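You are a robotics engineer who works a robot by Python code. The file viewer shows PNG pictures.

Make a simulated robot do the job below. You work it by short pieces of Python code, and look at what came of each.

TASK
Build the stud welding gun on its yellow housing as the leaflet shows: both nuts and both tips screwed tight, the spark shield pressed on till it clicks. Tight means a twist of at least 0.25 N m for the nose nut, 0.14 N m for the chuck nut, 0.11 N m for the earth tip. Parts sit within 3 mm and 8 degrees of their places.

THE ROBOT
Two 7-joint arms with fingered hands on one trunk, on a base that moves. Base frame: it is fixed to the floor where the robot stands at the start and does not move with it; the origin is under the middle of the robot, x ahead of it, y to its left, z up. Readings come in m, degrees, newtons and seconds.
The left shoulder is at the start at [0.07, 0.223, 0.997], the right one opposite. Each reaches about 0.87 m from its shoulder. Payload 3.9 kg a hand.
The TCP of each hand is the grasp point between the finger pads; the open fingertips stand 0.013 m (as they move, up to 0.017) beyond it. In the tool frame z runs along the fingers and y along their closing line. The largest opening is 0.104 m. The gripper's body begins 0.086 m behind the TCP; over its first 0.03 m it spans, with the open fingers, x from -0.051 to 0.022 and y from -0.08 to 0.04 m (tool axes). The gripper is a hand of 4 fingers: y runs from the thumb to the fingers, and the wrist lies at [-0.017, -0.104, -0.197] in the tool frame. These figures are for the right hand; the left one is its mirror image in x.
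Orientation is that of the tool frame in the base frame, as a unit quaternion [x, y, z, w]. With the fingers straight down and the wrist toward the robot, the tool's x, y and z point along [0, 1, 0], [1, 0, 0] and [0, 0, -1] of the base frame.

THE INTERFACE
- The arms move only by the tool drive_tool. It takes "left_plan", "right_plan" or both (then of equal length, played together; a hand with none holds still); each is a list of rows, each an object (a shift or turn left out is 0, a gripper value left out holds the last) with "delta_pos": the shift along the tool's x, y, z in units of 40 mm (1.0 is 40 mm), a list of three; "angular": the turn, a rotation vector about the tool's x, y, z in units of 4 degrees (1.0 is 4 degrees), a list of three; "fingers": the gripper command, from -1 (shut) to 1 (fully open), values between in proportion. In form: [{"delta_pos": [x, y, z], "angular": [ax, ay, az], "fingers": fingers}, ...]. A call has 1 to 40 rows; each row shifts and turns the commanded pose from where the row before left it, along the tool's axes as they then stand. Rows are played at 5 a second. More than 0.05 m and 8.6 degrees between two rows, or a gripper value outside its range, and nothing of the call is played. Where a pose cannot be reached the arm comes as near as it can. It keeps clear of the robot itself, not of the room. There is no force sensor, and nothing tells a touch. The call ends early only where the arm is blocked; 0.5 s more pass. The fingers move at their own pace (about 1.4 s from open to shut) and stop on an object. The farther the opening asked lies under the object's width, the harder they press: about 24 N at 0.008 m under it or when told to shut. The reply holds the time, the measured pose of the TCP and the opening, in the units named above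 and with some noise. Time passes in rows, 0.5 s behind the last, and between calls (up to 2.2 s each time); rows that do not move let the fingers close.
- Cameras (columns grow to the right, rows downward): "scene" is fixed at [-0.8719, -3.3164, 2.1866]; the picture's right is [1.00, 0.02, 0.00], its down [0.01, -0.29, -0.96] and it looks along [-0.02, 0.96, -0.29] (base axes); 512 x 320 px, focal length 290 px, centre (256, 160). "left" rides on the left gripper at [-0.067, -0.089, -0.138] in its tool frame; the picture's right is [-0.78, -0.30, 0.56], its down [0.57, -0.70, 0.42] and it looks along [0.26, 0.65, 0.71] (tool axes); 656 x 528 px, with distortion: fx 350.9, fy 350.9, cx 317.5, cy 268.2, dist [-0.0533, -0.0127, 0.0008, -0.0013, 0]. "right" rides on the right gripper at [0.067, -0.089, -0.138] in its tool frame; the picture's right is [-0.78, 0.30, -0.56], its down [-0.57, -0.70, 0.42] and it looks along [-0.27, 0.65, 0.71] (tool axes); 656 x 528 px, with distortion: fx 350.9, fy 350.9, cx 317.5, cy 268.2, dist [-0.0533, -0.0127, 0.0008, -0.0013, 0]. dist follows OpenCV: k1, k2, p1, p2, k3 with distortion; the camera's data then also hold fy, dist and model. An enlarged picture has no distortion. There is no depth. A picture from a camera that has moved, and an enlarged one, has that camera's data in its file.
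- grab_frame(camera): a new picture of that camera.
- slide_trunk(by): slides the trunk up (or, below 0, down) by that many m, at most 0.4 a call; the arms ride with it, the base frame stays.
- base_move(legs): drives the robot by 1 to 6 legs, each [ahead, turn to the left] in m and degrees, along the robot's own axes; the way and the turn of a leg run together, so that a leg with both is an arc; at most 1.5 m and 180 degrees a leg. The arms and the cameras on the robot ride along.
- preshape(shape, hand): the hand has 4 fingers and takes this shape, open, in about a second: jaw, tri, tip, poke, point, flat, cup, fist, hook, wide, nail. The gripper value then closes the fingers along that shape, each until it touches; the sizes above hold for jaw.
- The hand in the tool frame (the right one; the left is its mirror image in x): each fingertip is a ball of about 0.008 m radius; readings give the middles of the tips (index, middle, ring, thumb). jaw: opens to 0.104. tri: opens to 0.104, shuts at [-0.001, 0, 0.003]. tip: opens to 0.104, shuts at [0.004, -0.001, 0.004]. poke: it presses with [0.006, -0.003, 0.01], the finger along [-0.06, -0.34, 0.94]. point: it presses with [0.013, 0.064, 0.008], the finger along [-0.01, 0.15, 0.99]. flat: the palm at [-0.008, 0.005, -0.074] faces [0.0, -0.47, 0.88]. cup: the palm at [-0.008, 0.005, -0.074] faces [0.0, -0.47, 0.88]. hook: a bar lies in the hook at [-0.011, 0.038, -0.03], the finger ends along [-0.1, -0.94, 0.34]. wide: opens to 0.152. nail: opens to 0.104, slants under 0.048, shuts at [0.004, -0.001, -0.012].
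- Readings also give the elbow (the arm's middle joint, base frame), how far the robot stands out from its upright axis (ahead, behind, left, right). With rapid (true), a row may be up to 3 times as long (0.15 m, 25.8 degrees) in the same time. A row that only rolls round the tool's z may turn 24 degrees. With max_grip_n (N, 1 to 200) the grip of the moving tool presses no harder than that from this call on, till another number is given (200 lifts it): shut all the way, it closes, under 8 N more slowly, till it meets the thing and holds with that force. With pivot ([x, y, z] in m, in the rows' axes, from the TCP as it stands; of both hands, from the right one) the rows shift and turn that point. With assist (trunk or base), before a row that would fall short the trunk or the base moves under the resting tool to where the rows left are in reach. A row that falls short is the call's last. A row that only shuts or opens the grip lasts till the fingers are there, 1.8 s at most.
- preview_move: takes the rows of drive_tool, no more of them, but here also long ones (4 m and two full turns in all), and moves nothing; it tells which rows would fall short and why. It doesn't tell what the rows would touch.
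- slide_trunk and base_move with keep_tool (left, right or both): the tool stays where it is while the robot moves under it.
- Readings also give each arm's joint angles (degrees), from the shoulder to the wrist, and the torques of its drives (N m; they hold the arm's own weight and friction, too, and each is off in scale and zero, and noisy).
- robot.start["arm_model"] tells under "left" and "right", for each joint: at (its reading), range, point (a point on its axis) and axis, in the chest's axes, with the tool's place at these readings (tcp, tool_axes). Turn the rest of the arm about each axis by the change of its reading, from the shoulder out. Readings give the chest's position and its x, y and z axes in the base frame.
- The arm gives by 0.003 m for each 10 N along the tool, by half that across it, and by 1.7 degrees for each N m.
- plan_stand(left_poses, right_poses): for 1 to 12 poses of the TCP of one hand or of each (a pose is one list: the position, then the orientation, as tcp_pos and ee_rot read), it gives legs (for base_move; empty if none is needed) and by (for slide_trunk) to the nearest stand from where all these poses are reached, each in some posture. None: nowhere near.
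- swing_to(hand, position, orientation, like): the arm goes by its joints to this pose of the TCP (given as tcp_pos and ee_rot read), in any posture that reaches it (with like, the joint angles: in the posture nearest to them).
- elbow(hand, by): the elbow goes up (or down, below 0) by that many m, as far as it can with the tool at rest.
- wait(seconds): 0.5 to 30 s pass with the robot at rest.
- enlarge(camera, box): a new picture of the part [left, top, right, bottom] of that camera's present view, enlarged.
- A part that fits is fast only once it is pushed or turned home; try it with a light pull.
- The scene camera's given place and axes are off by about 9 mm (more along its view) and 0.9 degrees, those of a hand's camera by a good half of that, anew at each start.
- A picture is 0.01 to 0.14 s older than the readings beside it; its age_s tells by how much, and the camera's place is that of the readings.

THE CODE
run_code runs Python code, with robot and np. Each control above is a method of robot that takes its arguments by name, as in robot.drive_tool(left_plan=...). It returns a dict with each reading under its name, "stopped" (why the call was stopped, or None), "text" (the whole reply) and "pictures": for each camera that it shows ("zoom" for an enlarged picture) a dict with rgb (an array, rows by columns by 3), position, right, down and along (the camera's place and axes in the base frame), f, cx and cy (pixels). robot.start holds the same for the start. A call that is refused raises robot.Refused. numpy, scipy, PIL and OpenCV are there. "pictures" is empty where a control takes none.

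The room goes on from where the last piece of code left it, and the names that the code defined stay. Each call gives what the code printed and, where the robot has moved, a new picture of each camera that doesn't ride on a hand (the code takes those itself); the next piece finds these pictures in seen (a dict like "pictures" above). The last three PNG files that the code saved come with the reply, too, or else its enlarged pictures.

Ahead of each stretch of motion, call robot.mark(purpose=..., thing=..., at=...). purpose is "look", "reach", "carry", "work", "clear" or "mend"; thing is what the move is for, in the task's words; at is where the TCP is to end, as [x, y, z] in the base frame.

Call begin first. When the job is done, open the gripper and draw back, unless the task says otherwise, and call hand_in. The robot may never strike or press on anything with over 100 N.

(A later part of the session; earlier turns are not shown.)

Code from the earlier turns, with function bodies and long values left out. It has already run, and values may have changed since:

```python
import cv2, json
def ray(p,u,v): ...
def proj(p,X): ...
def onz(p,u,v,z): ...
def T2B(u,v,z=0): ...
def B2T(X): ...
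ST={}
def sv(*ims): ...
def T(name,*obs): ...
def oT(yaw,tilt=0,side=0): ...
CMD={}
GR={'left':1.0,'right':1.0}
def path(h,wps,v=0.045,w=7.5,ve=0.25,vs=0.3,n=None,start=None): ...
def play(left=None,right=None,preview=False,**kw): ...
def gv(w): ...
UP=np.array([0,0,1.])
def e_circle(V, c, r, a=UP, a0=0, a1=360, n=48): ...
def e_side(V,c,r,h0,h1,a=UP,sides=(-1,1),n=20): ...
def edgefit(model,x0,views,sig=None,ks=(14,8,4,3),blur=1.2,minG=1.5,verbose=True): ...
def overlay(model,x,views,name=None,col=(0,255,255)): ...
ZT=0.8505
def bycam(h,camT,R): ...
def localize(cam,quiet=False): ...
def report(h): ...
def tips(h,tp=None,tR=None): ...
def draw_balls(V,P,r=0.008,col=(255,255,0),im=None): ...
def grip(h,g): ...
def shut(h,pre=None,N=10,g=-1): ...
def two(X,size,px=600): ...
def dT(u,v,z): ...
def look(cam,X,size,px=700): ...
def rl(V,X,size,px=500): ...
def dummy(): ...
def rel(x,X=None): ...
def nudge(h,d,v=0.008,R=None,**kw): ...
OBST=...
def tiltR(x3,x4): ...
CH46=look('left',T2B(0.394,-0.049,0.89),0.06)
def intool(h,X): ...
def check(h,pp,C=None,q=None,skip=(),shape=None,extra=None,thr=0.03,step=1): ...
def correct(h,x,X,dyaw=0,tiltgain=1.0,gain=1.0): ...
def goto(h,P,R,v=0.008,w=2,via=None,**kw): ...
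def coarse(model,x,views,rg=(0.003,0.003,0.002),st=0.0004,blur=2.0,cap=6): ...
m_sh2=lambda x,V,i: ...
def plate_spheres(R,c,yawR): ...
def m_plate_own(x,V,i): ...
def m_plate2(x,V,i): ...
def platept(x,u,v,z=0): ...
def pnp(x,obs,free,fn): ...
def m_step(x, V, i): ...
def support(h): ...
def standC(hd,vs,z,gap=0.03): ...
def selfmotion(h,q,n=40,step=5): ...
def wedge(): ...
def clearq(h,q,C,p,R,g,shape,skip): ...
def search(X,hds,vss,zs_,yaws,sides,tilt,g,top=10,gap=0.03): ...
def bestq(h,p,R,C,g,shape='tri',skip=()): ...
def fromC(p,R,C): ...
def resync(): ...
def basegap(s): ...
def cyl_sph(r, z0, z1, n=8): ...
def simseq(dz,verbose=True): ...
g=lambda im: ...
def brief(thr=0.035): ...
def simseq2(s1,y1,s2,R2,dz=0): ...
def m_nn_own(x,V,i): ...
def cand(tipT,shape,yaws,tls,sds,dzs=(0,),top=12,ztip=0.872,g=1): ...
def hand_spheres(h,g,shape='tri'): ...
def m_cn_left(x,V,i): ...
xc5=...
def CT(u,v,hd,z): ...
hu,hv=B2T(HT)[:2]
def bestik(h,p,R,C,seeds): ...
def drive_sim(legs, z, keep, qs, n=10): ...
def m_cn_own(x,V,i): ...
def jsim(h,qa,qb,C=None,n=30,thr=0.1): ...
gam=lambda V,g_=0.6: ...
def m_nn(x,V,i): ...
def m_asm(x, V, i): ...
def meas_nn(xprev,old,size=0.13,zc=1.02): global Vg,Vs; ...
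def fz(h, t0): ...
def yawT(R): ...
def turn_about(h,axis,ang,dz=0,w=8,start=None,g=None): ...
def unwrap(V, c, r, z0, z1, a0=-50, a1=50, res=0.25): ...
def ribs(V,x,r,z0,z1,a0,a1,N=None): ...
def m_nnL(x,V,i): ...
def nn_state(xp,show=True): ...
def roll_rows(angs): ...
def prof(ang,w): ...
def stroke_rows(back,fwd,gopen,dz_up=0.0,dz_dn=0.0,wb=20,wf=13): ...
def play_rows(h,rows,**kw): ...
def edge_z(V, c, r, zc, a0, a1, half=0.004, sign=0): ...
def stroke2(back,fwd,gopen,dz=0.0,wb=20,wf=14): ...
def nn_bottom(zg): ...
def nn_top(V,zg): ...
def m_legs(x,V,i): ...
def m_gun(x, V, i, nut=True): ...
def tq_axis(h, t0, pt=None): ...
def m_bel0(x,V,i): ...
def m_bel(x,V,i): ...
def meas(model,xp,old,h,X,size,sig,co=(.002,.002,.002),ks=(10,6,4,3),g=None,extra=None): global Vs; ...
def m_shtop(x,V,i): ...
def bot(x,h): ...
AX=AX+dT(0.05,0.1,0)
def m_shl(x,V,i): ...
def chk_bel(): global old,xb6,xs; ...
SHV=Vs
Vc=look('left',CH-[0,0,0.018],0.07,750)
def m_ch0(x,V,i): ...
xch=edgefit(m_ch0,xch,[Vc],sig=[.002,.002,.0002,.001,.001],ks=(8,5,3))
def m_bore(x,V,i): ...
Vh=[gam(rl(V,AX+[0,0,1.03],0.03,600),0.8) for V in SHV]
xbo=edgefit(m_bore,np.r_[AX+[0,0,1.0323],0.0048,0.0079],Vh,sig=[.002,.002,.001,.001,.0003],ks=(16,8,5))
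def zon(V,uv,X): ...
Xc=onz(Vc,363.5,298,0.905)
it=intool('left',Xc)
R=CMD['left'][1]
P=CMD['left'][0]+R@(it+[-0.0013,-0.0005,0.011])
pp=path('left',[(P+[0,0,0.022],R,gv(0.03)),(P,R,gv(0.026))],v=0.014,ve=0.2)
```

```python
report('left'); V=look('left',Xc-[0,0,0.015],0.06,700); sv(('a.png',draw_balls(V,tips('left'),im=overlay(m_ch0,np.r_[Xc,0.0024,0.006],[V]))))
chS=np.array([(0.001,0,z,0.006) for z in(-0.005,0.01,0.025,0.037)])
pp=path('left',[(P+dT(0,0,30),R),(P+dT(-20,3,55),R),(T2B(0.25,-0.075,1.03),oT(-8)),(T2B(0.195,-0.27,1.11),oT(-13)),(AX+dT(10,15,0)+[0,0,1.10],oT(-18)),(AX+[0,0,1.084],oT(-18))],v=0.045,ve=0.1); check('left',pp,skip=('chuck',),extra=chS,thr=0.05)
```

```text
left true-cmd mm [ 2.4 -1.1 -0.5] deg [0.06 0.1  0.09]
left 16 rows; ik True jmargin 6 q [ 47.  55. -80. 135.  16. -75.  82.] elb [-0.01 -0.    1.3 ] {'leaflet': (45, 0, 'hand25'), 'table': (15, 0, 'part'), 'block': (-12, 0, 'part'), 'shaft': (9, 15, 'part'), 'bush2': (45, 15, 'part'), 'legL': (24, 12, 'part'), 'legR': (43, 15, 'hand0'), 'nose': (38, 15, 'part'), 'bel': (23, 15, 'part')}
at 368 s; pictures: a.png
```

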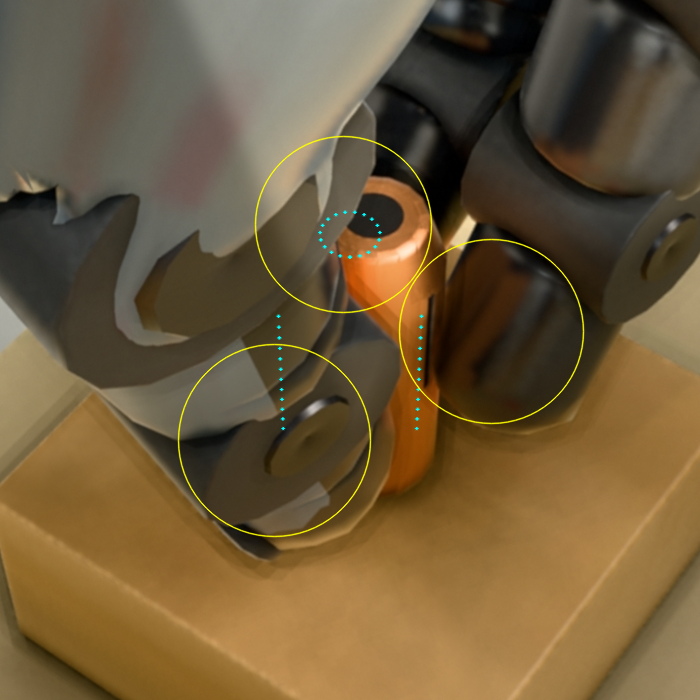

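```python
robot.mark(purpose='carry',thing='chuck',at=(AX+[0,0,1.052]).tolist())
P1=P+dT(-1.8,0.5,0)
play(left=path('left',[(P1+dT(0,0,1.5),R),(P1+dT(0,0,33),R)],v=0.01,vs=0.25,ve=0.8)); dummy()
```

```text
left t 369.4 T [ 0.3907 -0.0492  0.9269] err mm [ 2.3  0.3 -1.2] deg [0.09 0.07 0.1 ] open 0.0001 q [49.1, 57.3, -85.5, 65.7, 54.2, -17.3, 45.4] elb [-0.01  0.    1.32]
at 369 s; pictures: scene, n.png
```

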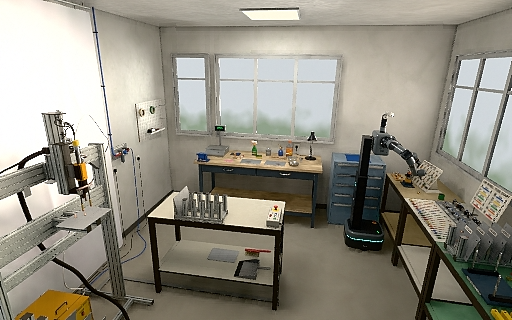

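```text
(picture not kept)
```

```python
tp,tR=report('left'); V=look('left',tp-[0,0,0.025],0.09,800); im=V['rgb'].copy()
for uv in[(710,421),(310,188),(11,524)]:
    u=proj(V,onz(Vc,*uv,0.8743))[0]; cv2.circle(im,(int(u[0]),int(u[1])),4,(0,255,255),-1)
sv(('a.png',im)); print(ST['left_fingertips'])
```

```text
left true-cmd mm [ 1.9  1.3 -0.4] deg [0.13 0.12 0.07]
[[-0.0067, 0.0079, 0.0039], [0.0118, 0.0092, 0.0048], [0.0295, -0.0053, -0.0634], [-0.0002, -0.01, 0.0026]]
at 369 s; pictures: a.png
```

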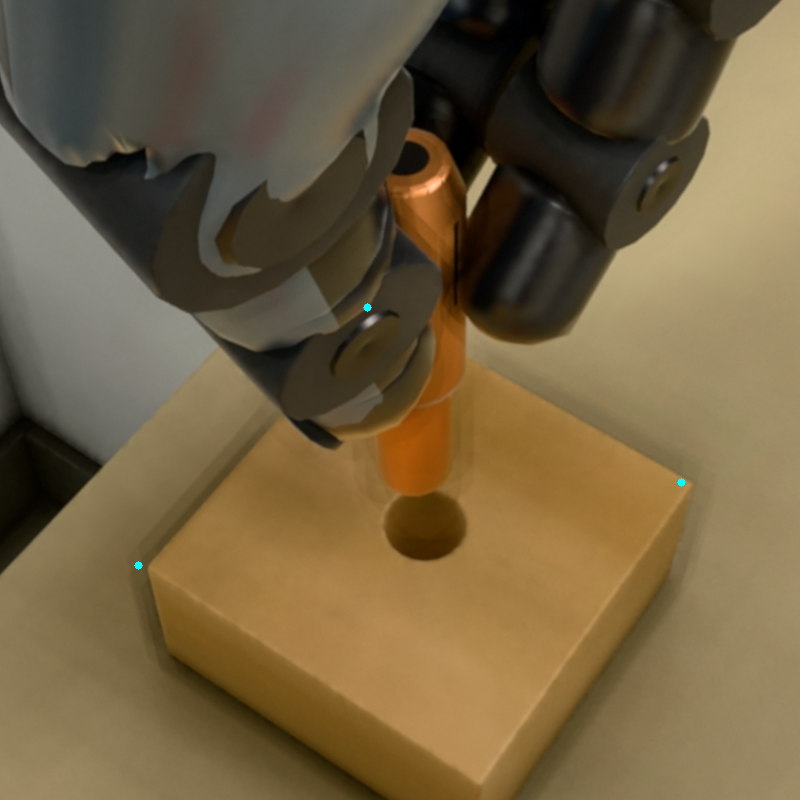

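```python
OBST.pop('chuck',None); P2=CMD['left'][0]
pp=path('left',[(P2+dT(-22,3,22),R),(T2B(0.25,-0.075,1.02),oT(-8)),(T2B(0.20,-0.27,1.10),oT(-13)),(AX+dT(12,15,0)+[0,0,1.10],oT(-18)),(AX+dT(-2.5,-1,0)+[0,0,1.083],oT(-18))],v=0.045,ve=0.1); check('left',pp,extra=chS,thr=0.05)
if check.ok and check.mm>4: play(left=pp)
```

```text
left 15 rows; ik True jmargin 7 q [ 45.  55. -80. 135.  15. -76.  81.] elb [-0.01 -0.    1.3 ] {'table': (44, 0, 'part'), 'block': (18, 0, 'part'), 'shaft': (8, 14, 'part'), 'bush2': (44, 14, 'part'), 'legL': (26, 11, 'part'), 'legR': (41, 14, 'hand0'), 'nose': (37, 14, 'part'), 'bel': (22, 14, 'part')}
left t 372.9 T [ 0.1428 -0.3963  1.0809] err mm [ 2.8 -0.2 -2.1] deg [ 0.22 -0.14  0.09] open 0.0003 q [45.6, 54.2, -80.2, 134.4, 15.0, -75.5, 81.6] elb [-0.01 -0.01  1.3 ]
at 373 s; pictures: scene
```

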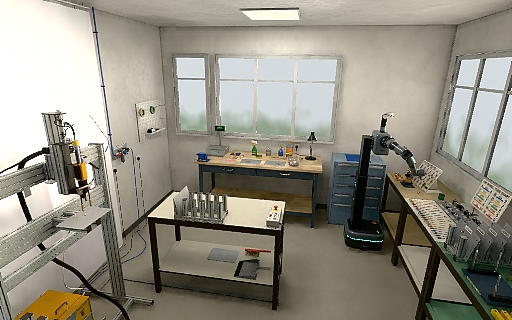

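```python
Vs=two(AX+[0,0,1.058],0.085,850); old=report('left')
def m_ch(x,V,i):
    # x: tip centre(3), tilt(2), shank r, shank length, body r
    a=tiltR(x[3],x[4])[:,2]; c=x[:3]
    if V['cam']=='left': return e_side(V,c,x[5],0.002,0.012,a,n=10)+e_side(V,c,x[7],x[6]+0.002,x[6]+0.011,a,sides=(1,),n=10)+[e_circle(V,c+a*0.0005,x[5]-0.0003,a,-60,60,12),e_circle(V,c+a*(x[6]+0.0307),0.0024,a,20,180,10)]
    return e_side(V,c,x[5],0.002,0.019,a,n=14)+e_side(V,c,x[7],x[6]+0.0015,x[6]+0.006,a,n=6)+[e_circle(V,c,x[5]-0.0007,a,-60,60,8),e_circle(V,c+a*x[6],x[7]-0.0005,a,-60,60,8)]
x0=np.r_[old[0]+old[1]@np.array([0.0015,0.002,0.042]),0,0,0.0045,0.022,0.006]
xc1=edgefit(m_ch,coarse(m_ch,x0,Vs,rg=(.004,.004,.003)),Vs,sig=[.003,.003,.002,.1,.1,.0005,.002,.0002],ks=(14,8,5,3)); rel(xc1,AX); print(xc1[5:]*1000,intool('left',xc1[:3])*1000)
def m_bore(x,V,i):
    c=x[:3]
    if V['cam']=='left': return [e_circle(V,c,0.00515,UP,-110,110,16),e_circle(V,c,0.007,UP,-90,120,16),e_circle(V,c-UP*0.0118,0.0079,UP,-70,70,14)]
    return [e_circle(V,c,0.00515,UP,0,360,20)]+e_side(V,c,0.00783,-0.011,-0.002,n=12)
xbo=edgefit(m_bore,AX+dT(-0.6,-0.3,1032.4),Vs,sig=[.002,.002,.001],ks=(8,5,3)); print('bore',(B2T(xbo)-B2T(AX))*1000,'tip-bore',(B2T(xc1[:3])-B2T(xbo))*1000)
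sv(('a.png',overlay(lambda x,V,i:m_ch(xc1,V,i)+m_bore(xbo,V,i),xc1,Vs)))
```

```text
loc l372.9 124 rms 0.71 [-0.75  0.31 -0.83] [0.001 0.016 0.018]
loc r372.9 160 rms 0.39 [ 0.19 -0.13 -0.28] [ 0.016 -0.009  0.   ]
left true-cmd mm [ 2.8  0.6 -0.9] deg [ 0.2  -0.1   0.23]
fit inliers 0.63 med px 0.14
part-target T mm [ 8.0000e-01 -1.1000e+00  1.0424e+03] tilt [3.1 1.1]
[ 4.48829646 19.85394088  6.06611556] [-1.04988091  0.9542352  39.71087979]
fit inliers 0.36 med px 0.31
bore [-5.91596350e-01 -2.14426006e-01  1.03230170e+03] tip-bore [ 1.39055478 -0.91016024 10.1151011 ]
at 373 s; pictures: a.png
```

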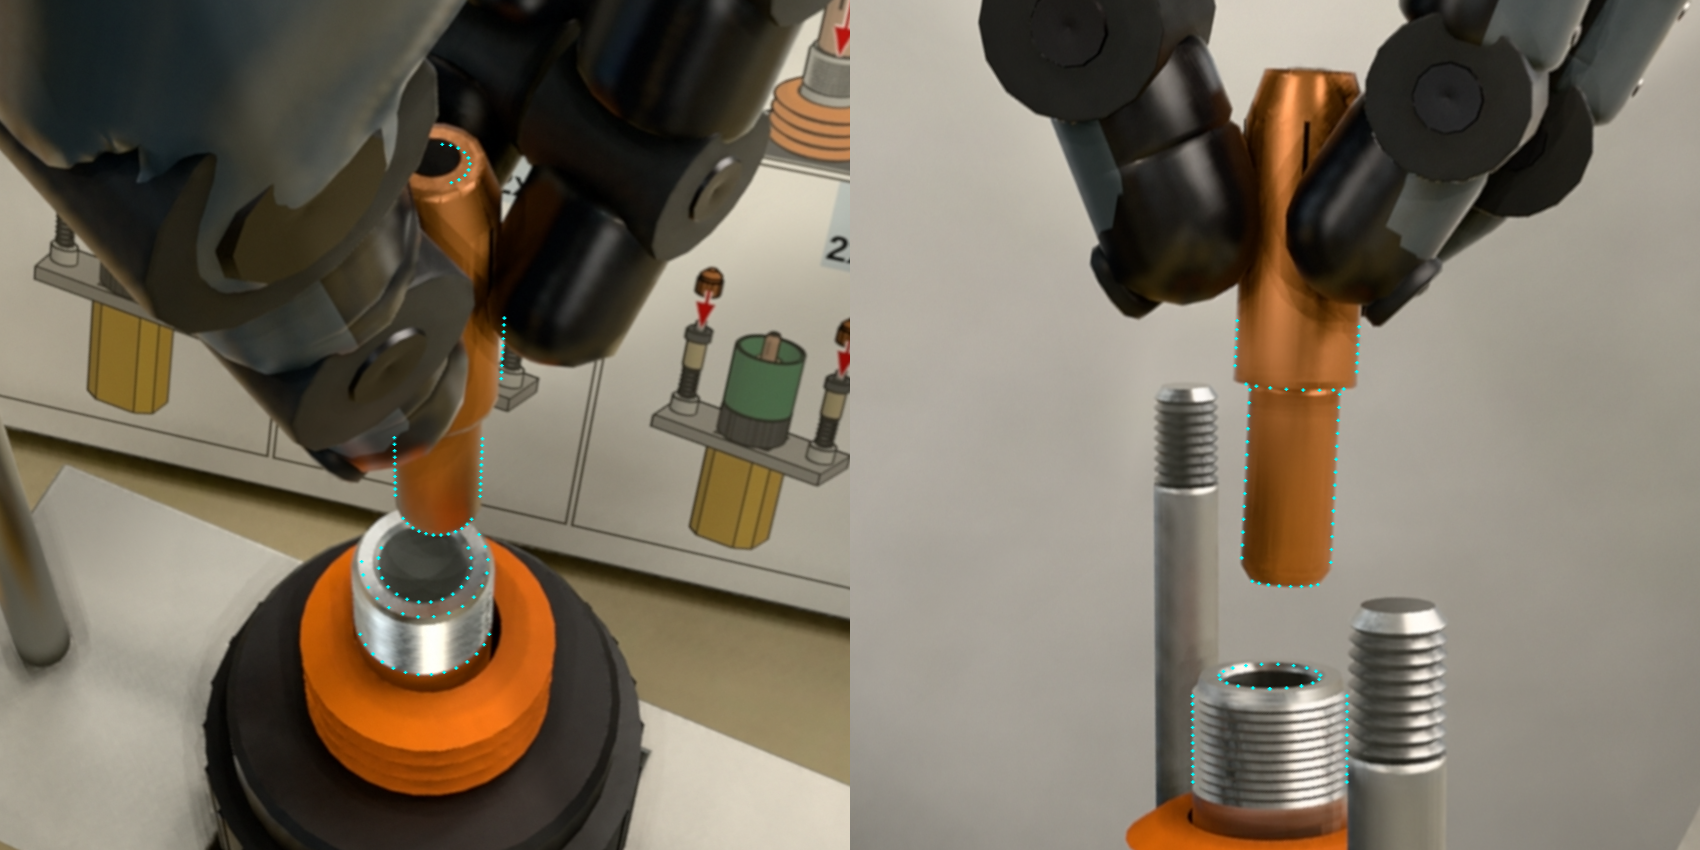

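```python
Pa,R=correct('left',xc1,xbo+[0,0,0.006]); Pb,_=correct('left',xc1,xbo+[0,0,0.002])
goto('left',Pb,R,v=0.004,via=[(Pa,R)]); dummy()
```

```text
left t 374.2 T [ 0.1365 -0.3971  1.0729] err mm [ 0.  -0.7 -1.9] deg [-0.08  0.23  0.09] open 0.0003 q [44.2, 53.2, -82.7, 134.2, 8.7, -76.9, 82.7] elb [-0.02 -0.01  1.29]
at 374 s; pictures: scene, n.png
```

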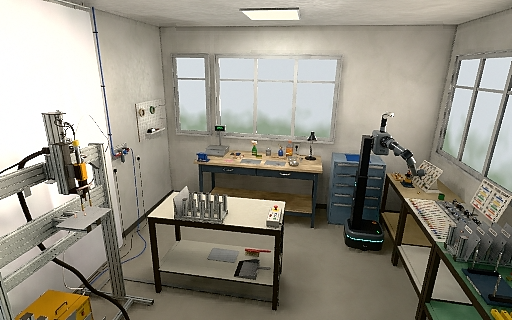

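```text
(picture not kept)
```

```python
def chk_ch(bore=True):
    global xc1,old,xbo
    xc1,old=meas(m_ch,xc1,old,'left',AX+[0,0,1.05],0.07,[.003,.003,.002,.1,.1,0,0,0],co=(.0015,.0015,.001))
    if bore:
        mb=lambda x,V,i:m_bore(x,V,i) if V['cam']=='right' else [e_circle(V,x[:3],0.007,UP,-80,80,16),e_circle(V,x[:3]-UP*0.0118,0.0079,UP,-70,70,14)]
        xbo=edgefit(mb,xbo,Vs,sig=[.002,.002,.0003],ks=(10,5,3)); print('bore',(B2T(xbo)-B2T(AX))*1000,'tip-bore',(B2T(xc1[:3])-B2T(xbo))*1000)
        sv(('a.png',overlay(lambda x,V,i:m_ch(xc1,V,i)+mb(xbo,V,i),xc1,Vs)))
chk_ch()
```

```text
loc l374.2 118 rms 0.73 [-1.12  0.3   0.35] [ 0.037 -0.124  0.104]
loc r374.2 161 rms 0.36 [ 0.22 -0.16 -0.25] [ 0.019 -0.01   0.001]
left true-cmd mm [ 0.6  0.9 -0.2] deg [0.15 0.17 0.17]
fit inliers 0.55 med px 0.32
part-target T mm [-3.1000e+00 -4.0000e-01  1.0349e+03] tilt [0.9 1.2]
in tool [-1.2  0.9 39.7]
fit inliers 0.53 med px 0.30
bore [-5.14999415e-01  1.07979243e-01  1.03198941e+03] tip-bore [-2.61221889 -0.47886701  2.91951615]
at 374 s; pictures: a.png
```

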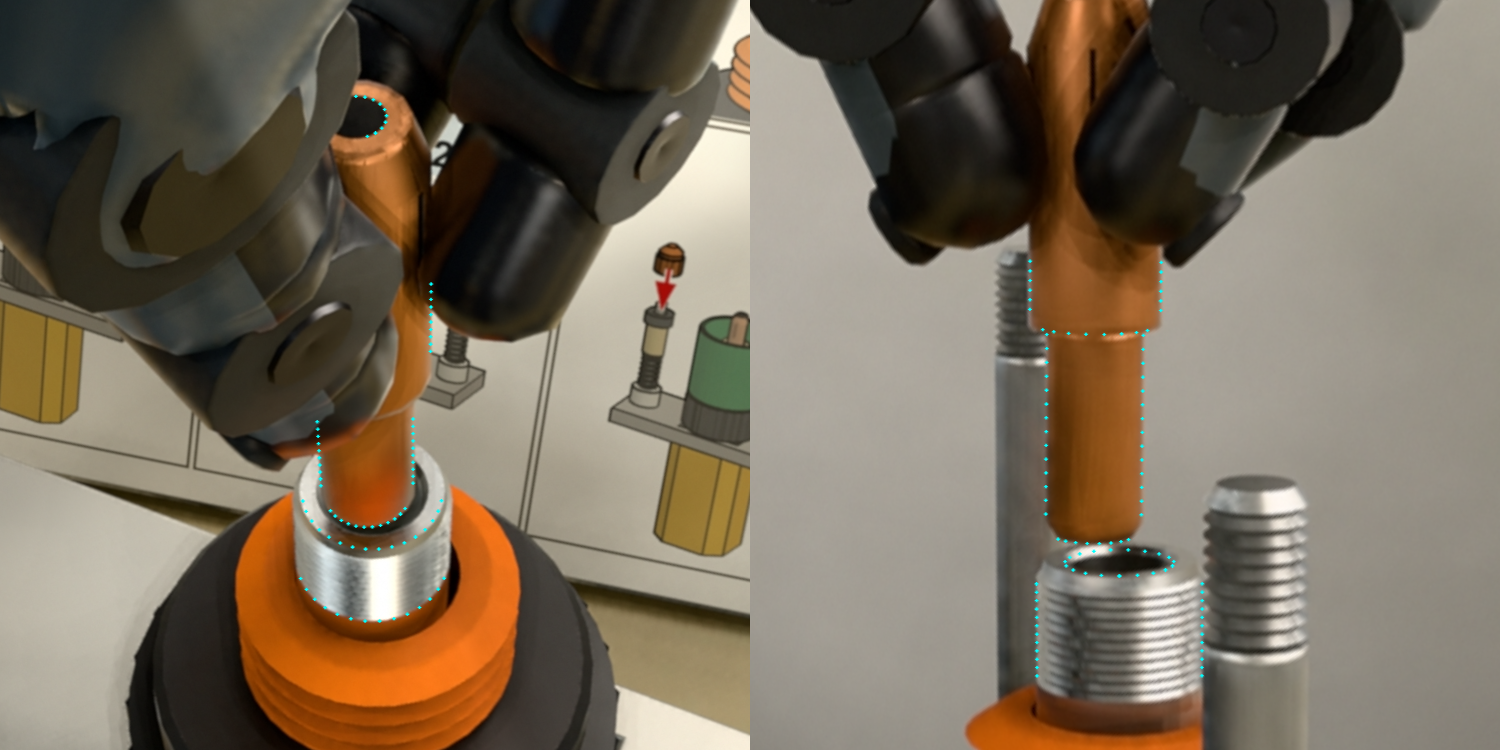

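```python
t0=np.array(ST['left_joint torques'])
Pa,R=correct('left',xc1,xbo+dT(0,-0.1,4.5),tiltgain=0.5); Pb=Pa-[0,0,0.0085]
play(left=[(Pa*0.5+CMD['left'][0]*0.5,R,-1),(Pa,R,-1)]+path('left',[(Pb,R)],start=(Pa,R),v=0.003,vs=0.6,ve=0.6)); print(fz('left',t0)); dummy()
```

```text
left t 375.8 T [ 0.1399 -0.3977  1.0675] err mm [ 1.  -1.4 -0.4] deg [0.11 0.25 0.01] open 0.0003 q [44.1, 52.2, -83.1, 132.8, 7.9, -76.9, 82.5] elb [-0.01 -0.01  1.29]
[-1.7  2.   1.9]
at 376 s; pictures: scene, n.png
```

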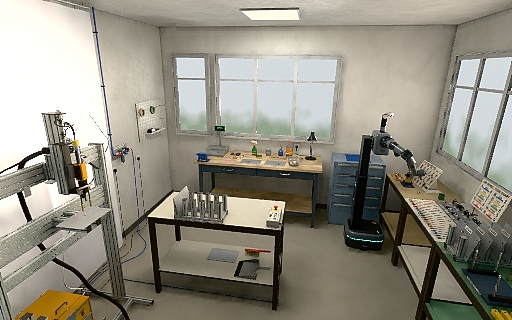

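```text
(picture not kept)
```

```python
chk_ch()
```

```text
loc l375.8 129 rms 0.69 [ 0.07 -0.13  0.64] [ 0.139 -0.014  0.114]
loc r375.8 157 rms 0.39 [ 0.18 -0.15 -0.2 ] [ 0.018 -0.009 -0.002]
left true-cmd mm [ 1.4 -0.1  0.8] deg [0.1  0.21 0.15]
fit inliers 0.56 med px 0.32
part-target T mm [ 3.0000e-01 -6.0000e-01  1.0292e+03] tilt [0.5 0.1]
in tool [-0.8  0.7 39.5]
fit inliers 0.55 med px 0.28
bore [-9.22513415e-02 -4.10400470e-01  1.03196291e+03] tip-bore [ 0.44217332 -0.19054677 -2.79805232]
at 376 s; pictures: a.png
```

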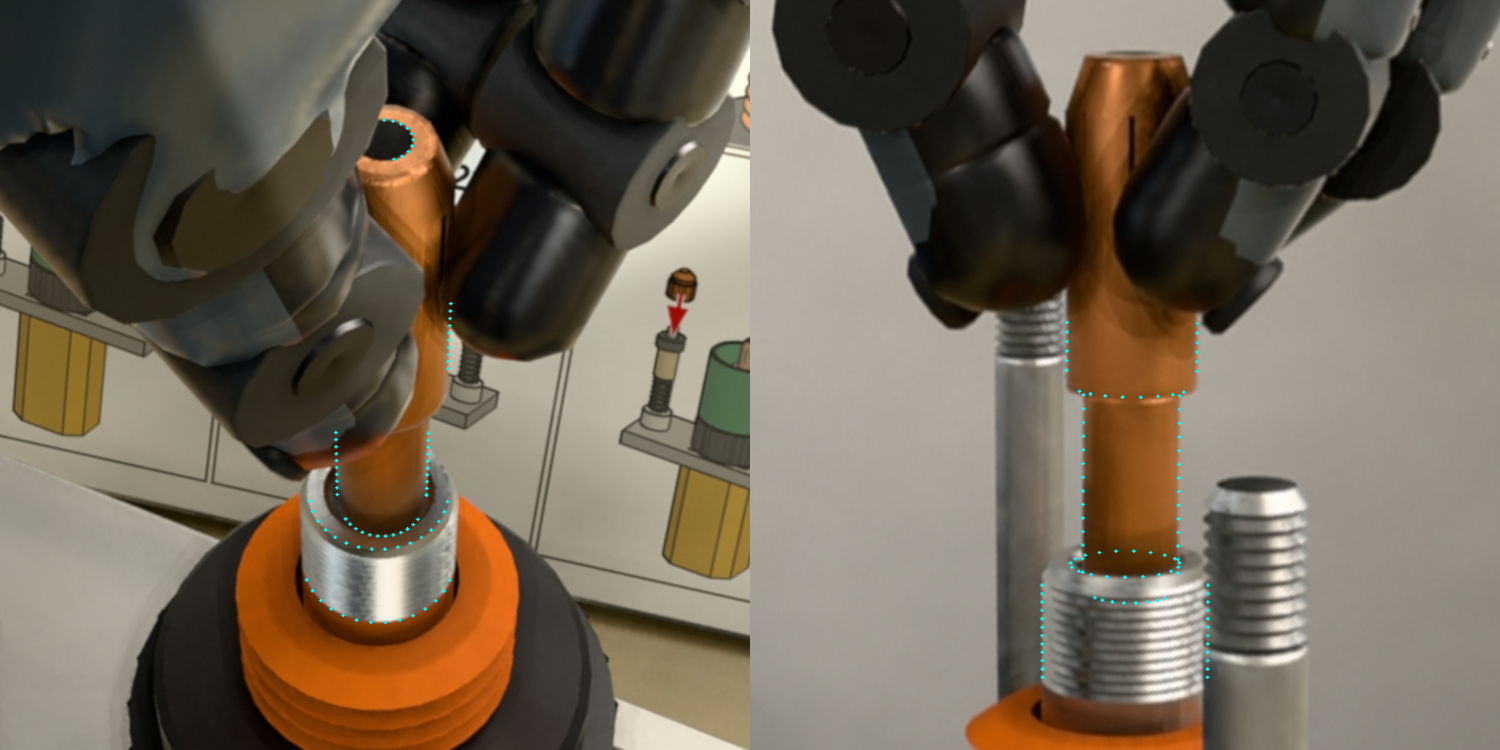

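```python
nudge('left',dT(-0.3,0.4,-17.8),v=0.005); print(fz('left',t0)); dummy()
```

```text
left t 377.3 T [ 0.1401 -0.3977  1.0506] err mm [ 1.5 -1.8  0.5] deg [0.   0.19 0.1 ] open 0.0 q [42.6, 51.5, -84.2, 130.5, 5.6, -75.2, 82.9] elb [-0.02 -0.01  1.28]
[-1.5  2.2  3.9]
at 377 s; pictures: scene, n.png
```

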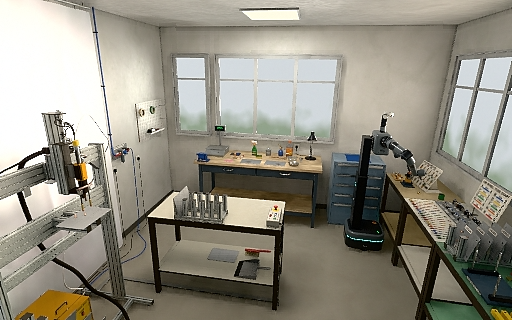

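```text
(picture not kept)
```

```python
Vs=two(AX+[0,0,1.04],0.06,750); report('left'); sv(('a.png',np.hstack([V['rgb'] for V in Vs])))
print('top',zon(Vs[1],(375,375),AX))
```

```text
loc l377.3 110 rms 0.73 [-0.27 -0.13  0.2 ] [0.005 0.042 0.089]
loc r377.3 159 rms 0.42 [ 0.23 -0.16 -0.24] [ 0.023 -0.013  0.   ]
left true-cmd mm [ 1.5 -0.1  1.8] deg [0.09 0.17 0.16]
top 1.0399590409925203
at 377 s; pictures: a.png
```

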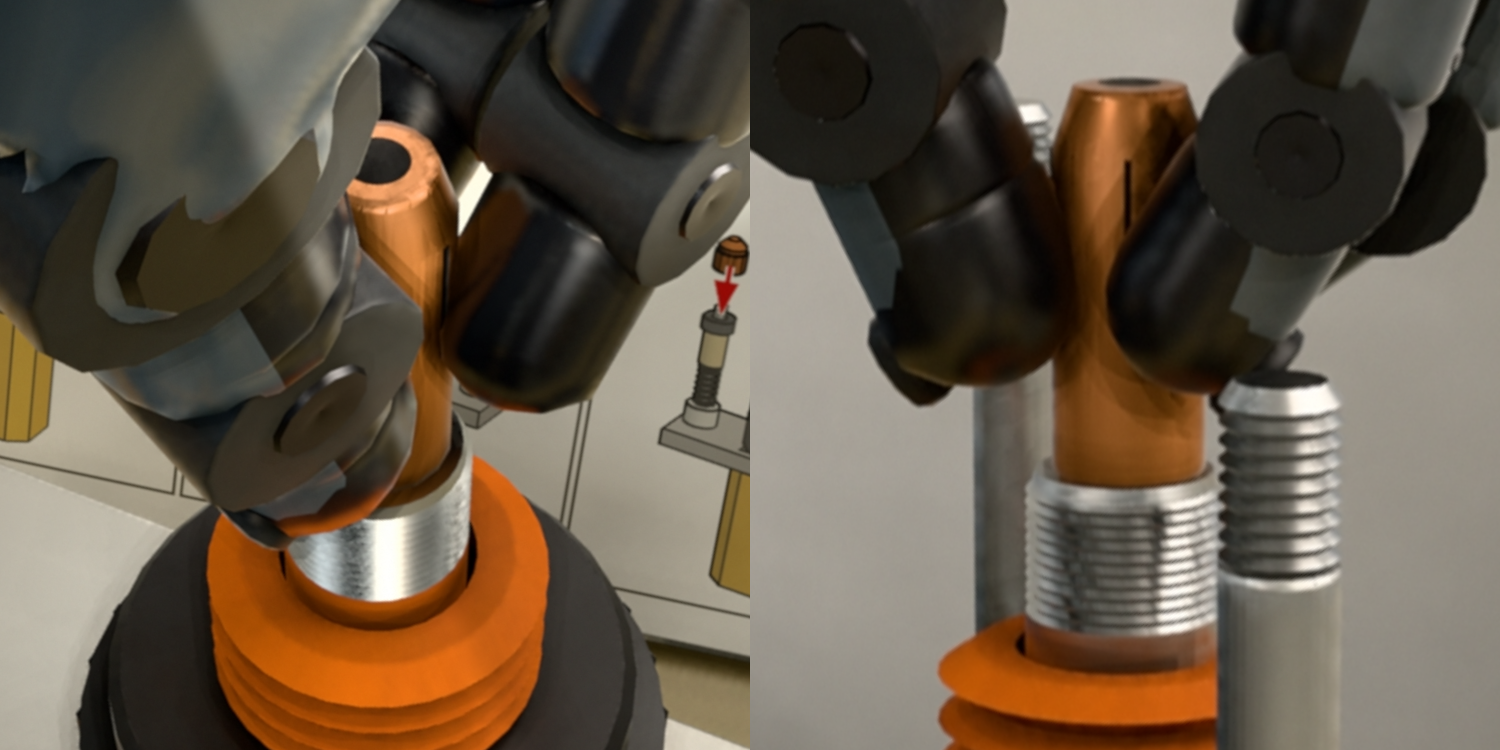

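```python
OBST['chuck']=('c',hu,hv,0.006,1.063)
OBSL=bycam('left',(0.055,-0.13,1.10),oT(-58,36)); print(B2T(OBSL[0]))
P0,R=CMD['left']; GRs=GR['left']; GR['left']=gv(0.028)
ppl=path('left',[(P0+dT(0,0,28),R),(P0+dT(18,50,42),oT(-26,8)),OBSL+(gv(0.04),)],v=0.04); GR['left']=GRs; check('left',ppl,thr=0.04)
CP=T2B(0.19,-0.645,0.8633)
ppr=path('right',[(T2B(0.195,-0.63,0.96),oT(28,10)),(CP+dT(0,0,42),oT(14)),(CP+dT(0,0,30),oT(14),gv(0.05))],v=0.04); q=check('right',ppr,thr=0.05)
pp=path('right',[(CP,oT(14)),(CP+dT(0,0,30),oT(14)),(T2B(0.18,-0.56,1.05),oT(22)),(AX+dT(5,-25,1098),oT(30)),(AX+dT(0,0,1085),oT(32))],start=ppr[-1][:2]); q=check('right',pp,q=q,thr=0.04,skip=('cnut',))
for yaw in(-45,-35,-25,50,60,70,80,90):
    qq=check('right',path('right',[(AX+[0,0,1.034],oT(yaw),gv(0.038))],start=pp[-1][:2]),q=q,skip=('chuck','shaft','bel'),thr=None); print(yaw,brief(0.03),qq.round())
```

```text
[ 0.19323694 -0.22347003  1.04097762]
left 11 rows; ik True jmargin 6 q [ -8.  58. -27.  97. -33.  35.  69.] elb [-0.21  0.05  1.25] {'shaft': (21, 0, 'hand11'), 'legL': (22, 3, 'hand11'), 'legR': (35, 0, 'hand0'), 'bel': (30, 0, 'hand11'), 'chuck': (9, 0, 'hand4')}
right 11 rows; ik True jmargin 27 q [ -5.  35. -32. 102.  13. -44.  24.] elb [-0.23 -0.79  1.17] {'table': (29, 10, 'hand0'), 'cnut': (21, 10, 'hand11')}
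right 12 rows; ik True jmargin 14 q [ 16.  24. -53. 125.   9. -81.  33.] elb [-0.13 -0.73  1.16] {'table': (11, 1, 'hand0'), 'legL': (37, 11, 'hand0'), 'legR': (32, 8, 'hand11'), 'chuck': (23, 11, 'hand11')}
-45 ({'bush2': (26, 'hand11'), 'legL': (27, 'hand12'), 'legR': (20, 'hand5'), 'nose': (18, 'hand11')}, True, 5) [  11.   -5.  -56.   95.  -32. -110.   92.]
-35 ({'bush2': (26, 'hand11'), 'legR': (22, 'hand9'), 'nose': (18, 'hand11')}, True, 9) [  10.   -1.  -58.  100.  -30. -106.   85.]
-25 ({'bush2': (26, 'hand11'), 'legR': (20, 'hand9'), 'nose': (18, 'hand11')}, True, 14) [  10.    3.  -59.  104.  -27. -101.   78.]
50 ({'bush2': (26, 'hand11'), 'legL': (15, 'hand1'), 'legR': (24, 'hand12'), 'nose': (18, 'hand11')}, True, 19) [ 17.  30. -54. 121.  22. -67.  16.]
60 ({'bush2': (26, 'hand11'), 'legL': (9, 'hand1'), 'legR': (18, 'hand12'), 'nose': (18, 'hand11')}, True, 19) [ 20.  32. -53. 120.  32. -65.   6.]
70 ({'bush2': (26, 'hand11'), 'legL': (6, 'hand1'), 'legR': (13, 'hand12'), 'nose': (18, 'hand11')}, True, 19) [ 24.  34. -53. 119.  43. -64.  -5.]
80 ({'bush2': (26, 'hand11'), 'legL': (6, 'hand1'), 'legR': (10, 'hand12'), 'nose': (18, 'hand11')}, True, 19) [ 27.  35. -53. 117.  53. -64. -16.]
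90 ({'bush2': (26, 'hand11'), 'legL': (8, 'hand1'), 'legR': (9, 'hand12'), 'nose': (18, 'hand11')}, True, 19) [ 31.  35. -52. 114.  63. -66. -28.]
at 377 s; pictures: none, as the robot has not moved
```

```python
robot.mark(purpose='clear',thing='chuck',at=OBSL[0].tolist())
play(left=grip('left',gv(0.028)))
robot.mark(purpose='reach',thing='chuck nut',at=CP.tolist())
r=play(left=ppl,right=ppr,preview=True)
if 'fall short' not in r['text']: play(left=ppl,right=ppr)
```

```text
left t 378.6 T [ 0.1399 -0.3971  1.0493] err mm [ 1.4 -1.2 -0.8] deg [0.1  0.25 0.11] open 0.0287 q [42.6, 51.4, -84.3, 130.4, 5.5, -75.1, 82.9] elb [-0.02 -0.01  1.28]
11 every row is in reach
left fingertips at the last pose, as now bent (base frame): [[1.035, 0.126, 1.05], [1.054, 0.134, 1.05], [1.048, 0.195, 1.081], [1.029, 0.164, 1.025]]
right fingertips at the last pose, as now bent (base frame): [[0.997, -0.255, 0.889], [0.999, -0.276, 0.889], [0.961, -0.299, 0.947], [0.931, -0.271, 0.89]]
left t 381.3 T [ 0.1932 -0.2229  1.0412] err mm [0.  0.5 0.2] deg [ 0.11 -0.08  0.2 ] open 0.0392 q [-7.3, 59.9, -28.6, 97.9, -29.8, 33.5, 67.6] elb [-0.21  0.05  1.26]
right t 381.3 T [ 0.1896 -0.6462  0.8919] err mm [-0.6 -1.1 -1.4] deg [-0.08 -0.08  0.19] open 0.0501 q [-4.2, 37.3, -33.5, 102.6, 12.7, -43.3, 25.8] elb [-0.23 -0.8   1.17]
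at 381 s; pictures: scene
```

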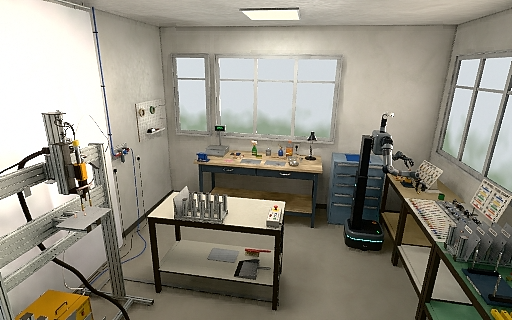

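```python
localize('left'); localize('right'); tp,tR=report('right'); x0=xc5.copy(); x0[:2]=CP[:2]
Vc=look('right',x0[:3]-[0,0,0.007],0.07,700)
xc6=edgefit(m_step,coarse(m_step,x0,[Vc],rg=(.005,.005,0)),[Vc],sig=[.003,.003,1e-4,0,0,.001,.001,0,.001,.001],ks=(6,4,3)); print(B2T(xc6[:3]),xc6[5:]*1000,intool('right',xc6[:3])*1000)
Vl=gam(look('left',AX+[0,0,1.03],0.09,700),0.8)
sv(('a.png',np.hstack([overlay(m_step,xc6,[Vc]),Vl['rgb']])))
```

```text
loc l381.3 157 rms 0.51 [ 0.21 -0.77 -0.32] [-0.037 -0.053  0.178]
loc r381.3 45 rms 0.65 [0.88 0.11 0.23] [-0.06  -0.102 -0.071]
right true-cmd mm [-1.2 -0.5 -1.3] deg [-0.15 -0.2   0.24]
fit inliers 0.87 med px 0.15
[ 0.18966892 -0.64663037  0.86581472] [10.57265058 14.43375359  5.         15.16626398  6.69126164] [-1.03336632  0.42472798 26.20933616]
at 381 s; pictures: a.png
```

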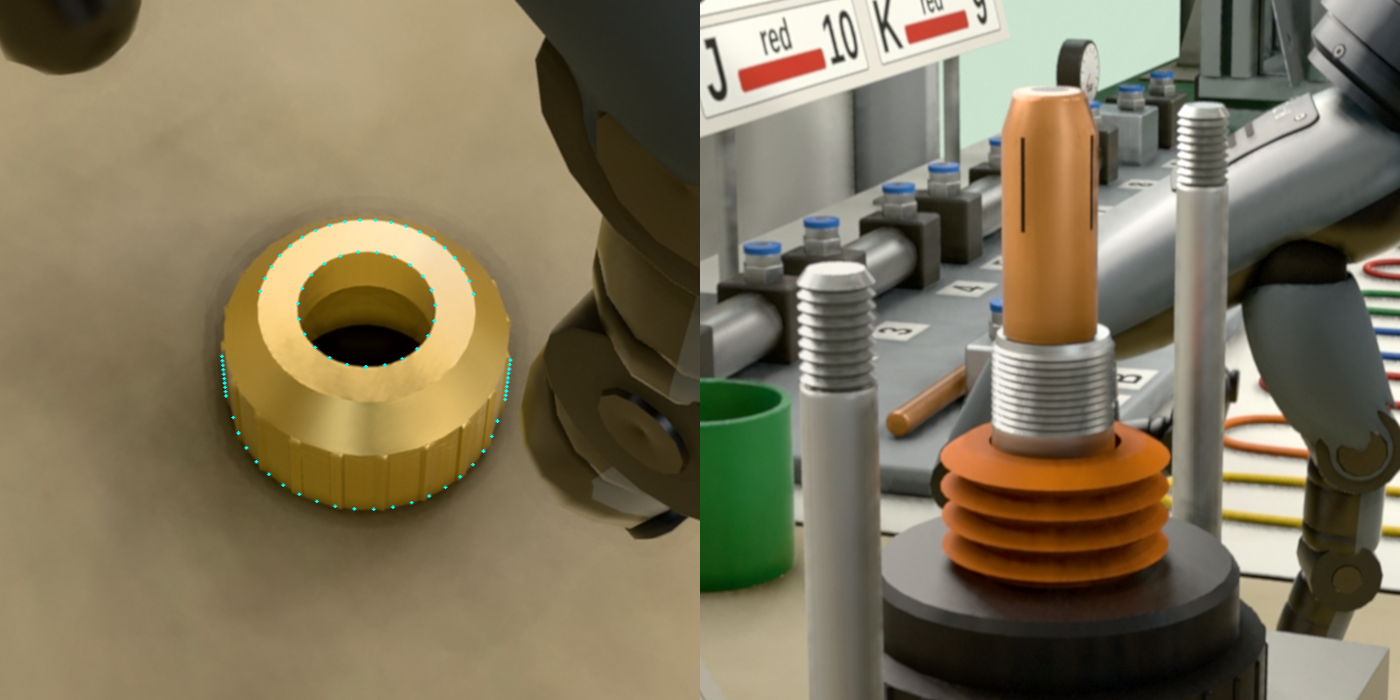

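```python
R=CMD['right'][1]; P=CMD['right'][0]+R@(intool('right',xc6[:3])+[0.0012,0.0006,0.0026])
robot.mark(purpose='reach',thing='chuck nut',at=P.tolist())
shut('right',path('right',[(P,R,gv(0.042))],v=0.014,ve=0.2),N=9)
OBST.pop('cnut',None)
robot.mark(purpose='carry',thing='chuck nut',at=(AX+[0,0,1.036]).tolist())
off=np.array([0.001,0.002,0])
pp=path('right',[(P+dT(0,0,30),R),(T2B(0.18,-0.56,1.05),oT(28)),(AX+off+dT(5,-28,1100),oT(48)),(AX+off+dT(0,0,1094),oT(56)),(AX+off+dT(0,0,1081),oT(56))],ve=0.08); check('right',pp,thr=0.04,extra=cyl_sph(0.0145,-0.003,0.0125))
if check.ok: play(right=pp)
```

```text
right t 384.2 T [ 0.1907 -0.646   0.8655] err mm [-0.5 -1.4  1. ] deg [-0.07 -0.25  0.19] open 0.0201 q [-3.4, 34.9, -34.5, 96.8, 11.6, -39.4, 25.2] elb [-0.22 -0.79  1.16]
tips [[8.3, 17.4, 4.4], [-11.2, 16.5, 4.4], [-30.1, -7.4, -54.9], [-0.3, -20.5, 2.1]]
right 13 rows; ik True jmargin 13 q [ 23.  32. -52. 126.  32. -72.  14.] elb [-0.09 -0.77  1.19] {'table': (13, 0, 'hand0'), 'shaft': (36, 12, 'hand11'), 'legL': (32, 12, 'hand0'), 'legR': (30, 8, 'hand11'), 'chuck': (6, 12, 'part')}
right t 387.3 T [ 0.1421 -0.3943  1.0818] err mm [-1.1 -0.7  0.8] deg [-0.02  0.26 -0.18] open 0.0179 q [23.1, 32.3, -51.4, 125.8, 32.2, -72.4, 13.3] elb [-0.09 -0.77  1.18]
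at 387 s; pictures: scene
```

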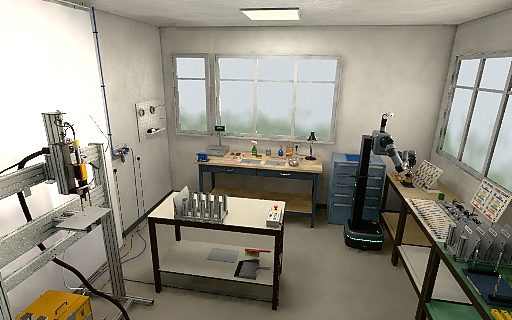

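```python
Vs=two(AX+[0,0,1.062],0.07,750); old=report('right')
def m_cn(x,V,i):
    if V['cam']=='right': return m_cn_own(x,V,i)
    a=tiltR(x[3],x[4])[:,2]; c=x[:3]
    return [e_circle(V,c-a*x[8],x[6]-0.0004,a,-10,80,20),e_circle(V,c-a*0.0047,x[6]-0.0004,a,0,70,12),e_circle(V,c,x[5],a,0,80,10)]+e_side(V,c,x[6]-0.0002,-x[8]+0.0005,-x[8]+0.004,a,sides=(1,),n=8)
x0=xc6.copy(); x0[:3]=old[0]+old[1]@np.array([-0.0013,-0.0006,-0.0028])
xk1=edgefit(m_cn,coarse(m_cn,x0,Vs,rg=(.003,.003,.002)),Vs,sig=[.003,.003,.002,.1,.1,0,0,0,0,0],ks=(10,6,4,3)); rel(xk1,AX); print(intool('right',xk1[:3])*1000)
def m_chk(x,V,i):
    c=x[:3]
    if V['cam']=='left': return e_side(V,c,0.00605,-0.028,-0.008,n=14)+[e_circle(V,c,0.0043,UP,120,240,8)]
    return e_side(V,c,0.00605,-0.028,-0.022,n=6)+e_side(V,c,0.0079,-0.041,-0.032,n=8)+[e_circle(V,c-UP*0.0423,0.0079,UP,-70,70,12)]
xct=edgefit(m_chk,AX+dT(0,0,1062.5),Vs,sig=[.002,.002,.001],ks=(12,8,5,3)); print('chuck top',(B2T(xct)-B2T(AX))*1000,'nut bottom - top',(B2T(bot(xk1,0.0152))-B2T(xct))*1000)
sv(('a.png',overlay(lambda x,V,i:m_cn(xk1,V,i)+m_chk(xct,V,i),xk1,Vs)))
```

```text
loc l387.3 159 rms 0.52 [ 0.27 -0.81 -0.36] [-0.042 -0.051  0.171]
loc r387.3 92 rms 0.58 [ 0.27 -1.19 -0.03] [-0.041 -0.006  0.015]
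right true-cmd mm [-1.3 -0.7  0.4] deg [ 0.02  0.19 -0.09]
fit inliers 0.45 med px 0.32
part-target T mm [4.0000e-01 1.5000e+00 1.0818e+03] tilt [0.6 3. ]
[-0.55482994  0.68992296 -0.39366579]
fit inliers 0.57 med px 0.40
chuck top [ 7.63351038e-02 -2.24598682e-01  1.06205021e+03] nut bottom - top [0.15964749 0.93518261 4.57335697]
at 387 s; pictures: a.png
```

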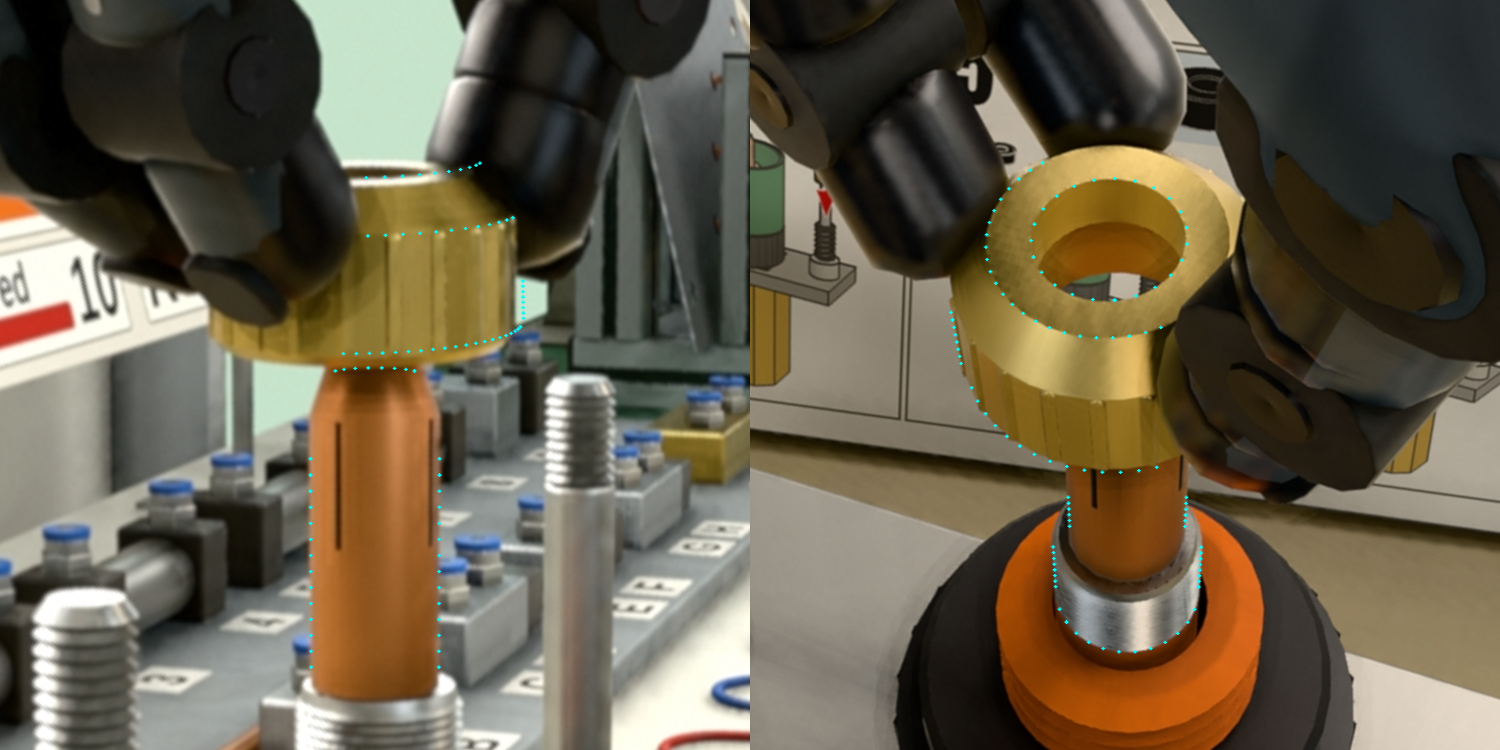

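```python
def m_cn(x,V,i):
    if V['cam']=='right': return m_cn_own(x,V,i)
    a=tiltR(x[3],x[4])[:,2]; c=x[:3]
    return [e_circle(V,c-a*x[8],x[6]-0.001,a,-60,70,20),e_circle(V,c-a*0.0047,x[6]-0.0004,a,0,70,12),e_circle(V,c,x[5],a,0,50,8)]+e_side(V,c,x[6]-0.0003,-x[8]+0.001,-x[8]+0.005,a,sides=(1,),n=10)+e_side(V,c,x[6]-0.0003,-x[8]+0.001,-x[8]+0.003,a,sides=(-1,),n=8)
xk1=edgefit(m_cn,xk1,Vs,sig=[.003,.003,.002,.1,.1,0,.0003,0,.0005,0],ks=(14,10,6,4)); rel(xk1,AX); print(xk1[5:]*1000)
sv(('a.png',overlay(m_cn,xk1,Vs)))
t0=np.array(ST['right_joint torques']); X=np.r_[xct[:2],0]
Pa,R=correct('right',xk1,X+[0,0,1.077]); Pb,_=correct('right',xk1,X+[0,0,1.0505])
goto('right',Pb,R,v=0.007,via=[(Pa,R)]); print(fz('right',t0))
```

```text
fit inliers 0.66 med px 0.35
part-target T mm [6.0000e-01 1.6000e+00 1.0814e+03] tilt [1.  1.5]
[10.57265058 14.04633623  5.         15.71719498  6.69126164]
right t 389.0 T [ 0.1428 -0.3967  1.05  ] err mm [-0.  -1.4 -0.1] deg [-0.17  0.27 -0.18] open 0.0175 q [19.6, 33.1, -52.8, 123.3, 29.2, -66.0, 11.3] elb [-0.11 -0.77  1.18]
[ 0.7 -0.2  0.3]
at 389 s; pictures: scene, a.png
```

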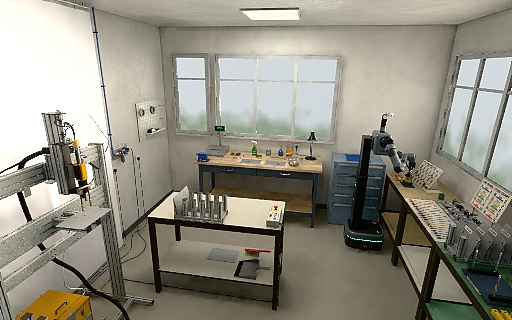

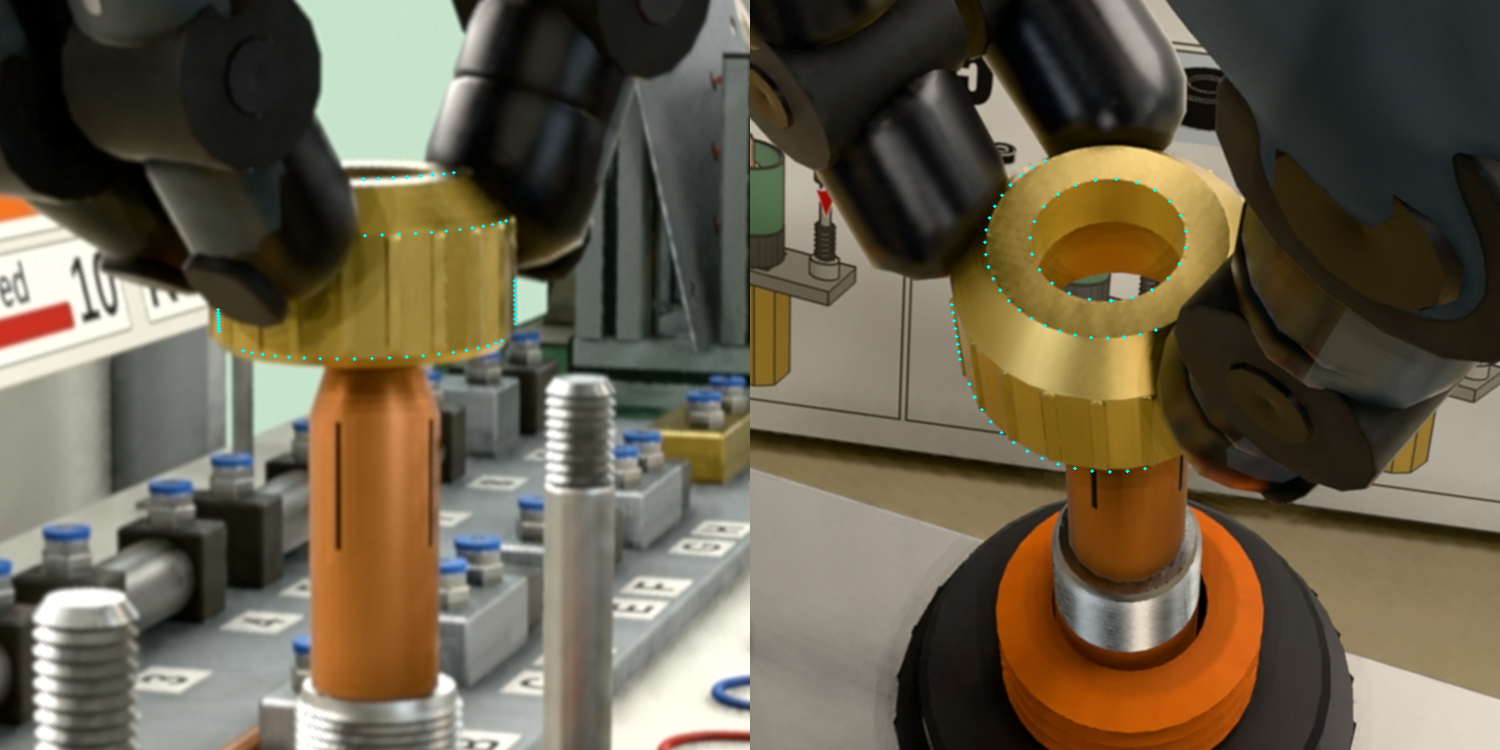

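```python
def m_sht(x,V,i):
    c=x[:3]
    if V['cam']=='left': return e_side(V,c,0.0079,-0.012,-0.003,n=12)
    return e_side(V,c,0.00605,0.02,0.024,n=6)+[e_circle(V,c+UP*0.0302,0.0024,UP,0,360,12)]
def chk_cn(z):
    global xk1,old,xst
    xk1,old=meas(m_cn,xk1,old,'right',AX+[0,0,z],0.07,[.003,.003,.002,.1,.1,0,0,0,0,0],co=(.0015,.0015,.001))
    xst=edgefit(m_sht,AX+[0,0,1.032],Vs,sig=[.002,.002,.0002],ks=(12,8,5,3)); print('shaft',(B2T(xst)-B2T(AX))*1000,'nut bottom - shaft top',(B2T(bot(xk1,xk1[8]))-B2T(xst))*1000)
    sv(('a.png',overlay(lambda x,V,i:m_cn(xk1,V,i)+m_sht(xst,V,i),xk1,Vs)))
chk_cn(1.04)
```

```text
loc l389.0 148 rms 0.46 [ 0.22 -0.78 -0.47] [-0.043 -0.058  0.179]
loc r389.0 95 rms 0.55 [-0.5  -0.33  0.36] [-0.093  0.017  0.035]
right true-cmd mm [-0.4 -2.   0.1] deg [-0.16  0.09 -0.14]
fit inliers 0.49 med px 0.25
part-target T mm [   1.8   -1.2 1049.2] tilt [-0.  -1.2]
in tool [-1.   1.5  0.9]
fit inliers 0.46 med px 0.39
shaft [-9.95166206e-02  3.82286648e-01  1.03194002e+03] nut bottom - shaft top [ 1.87581958 -1.22548297  1.56364148]
at 389 s; pictures: a.png
```

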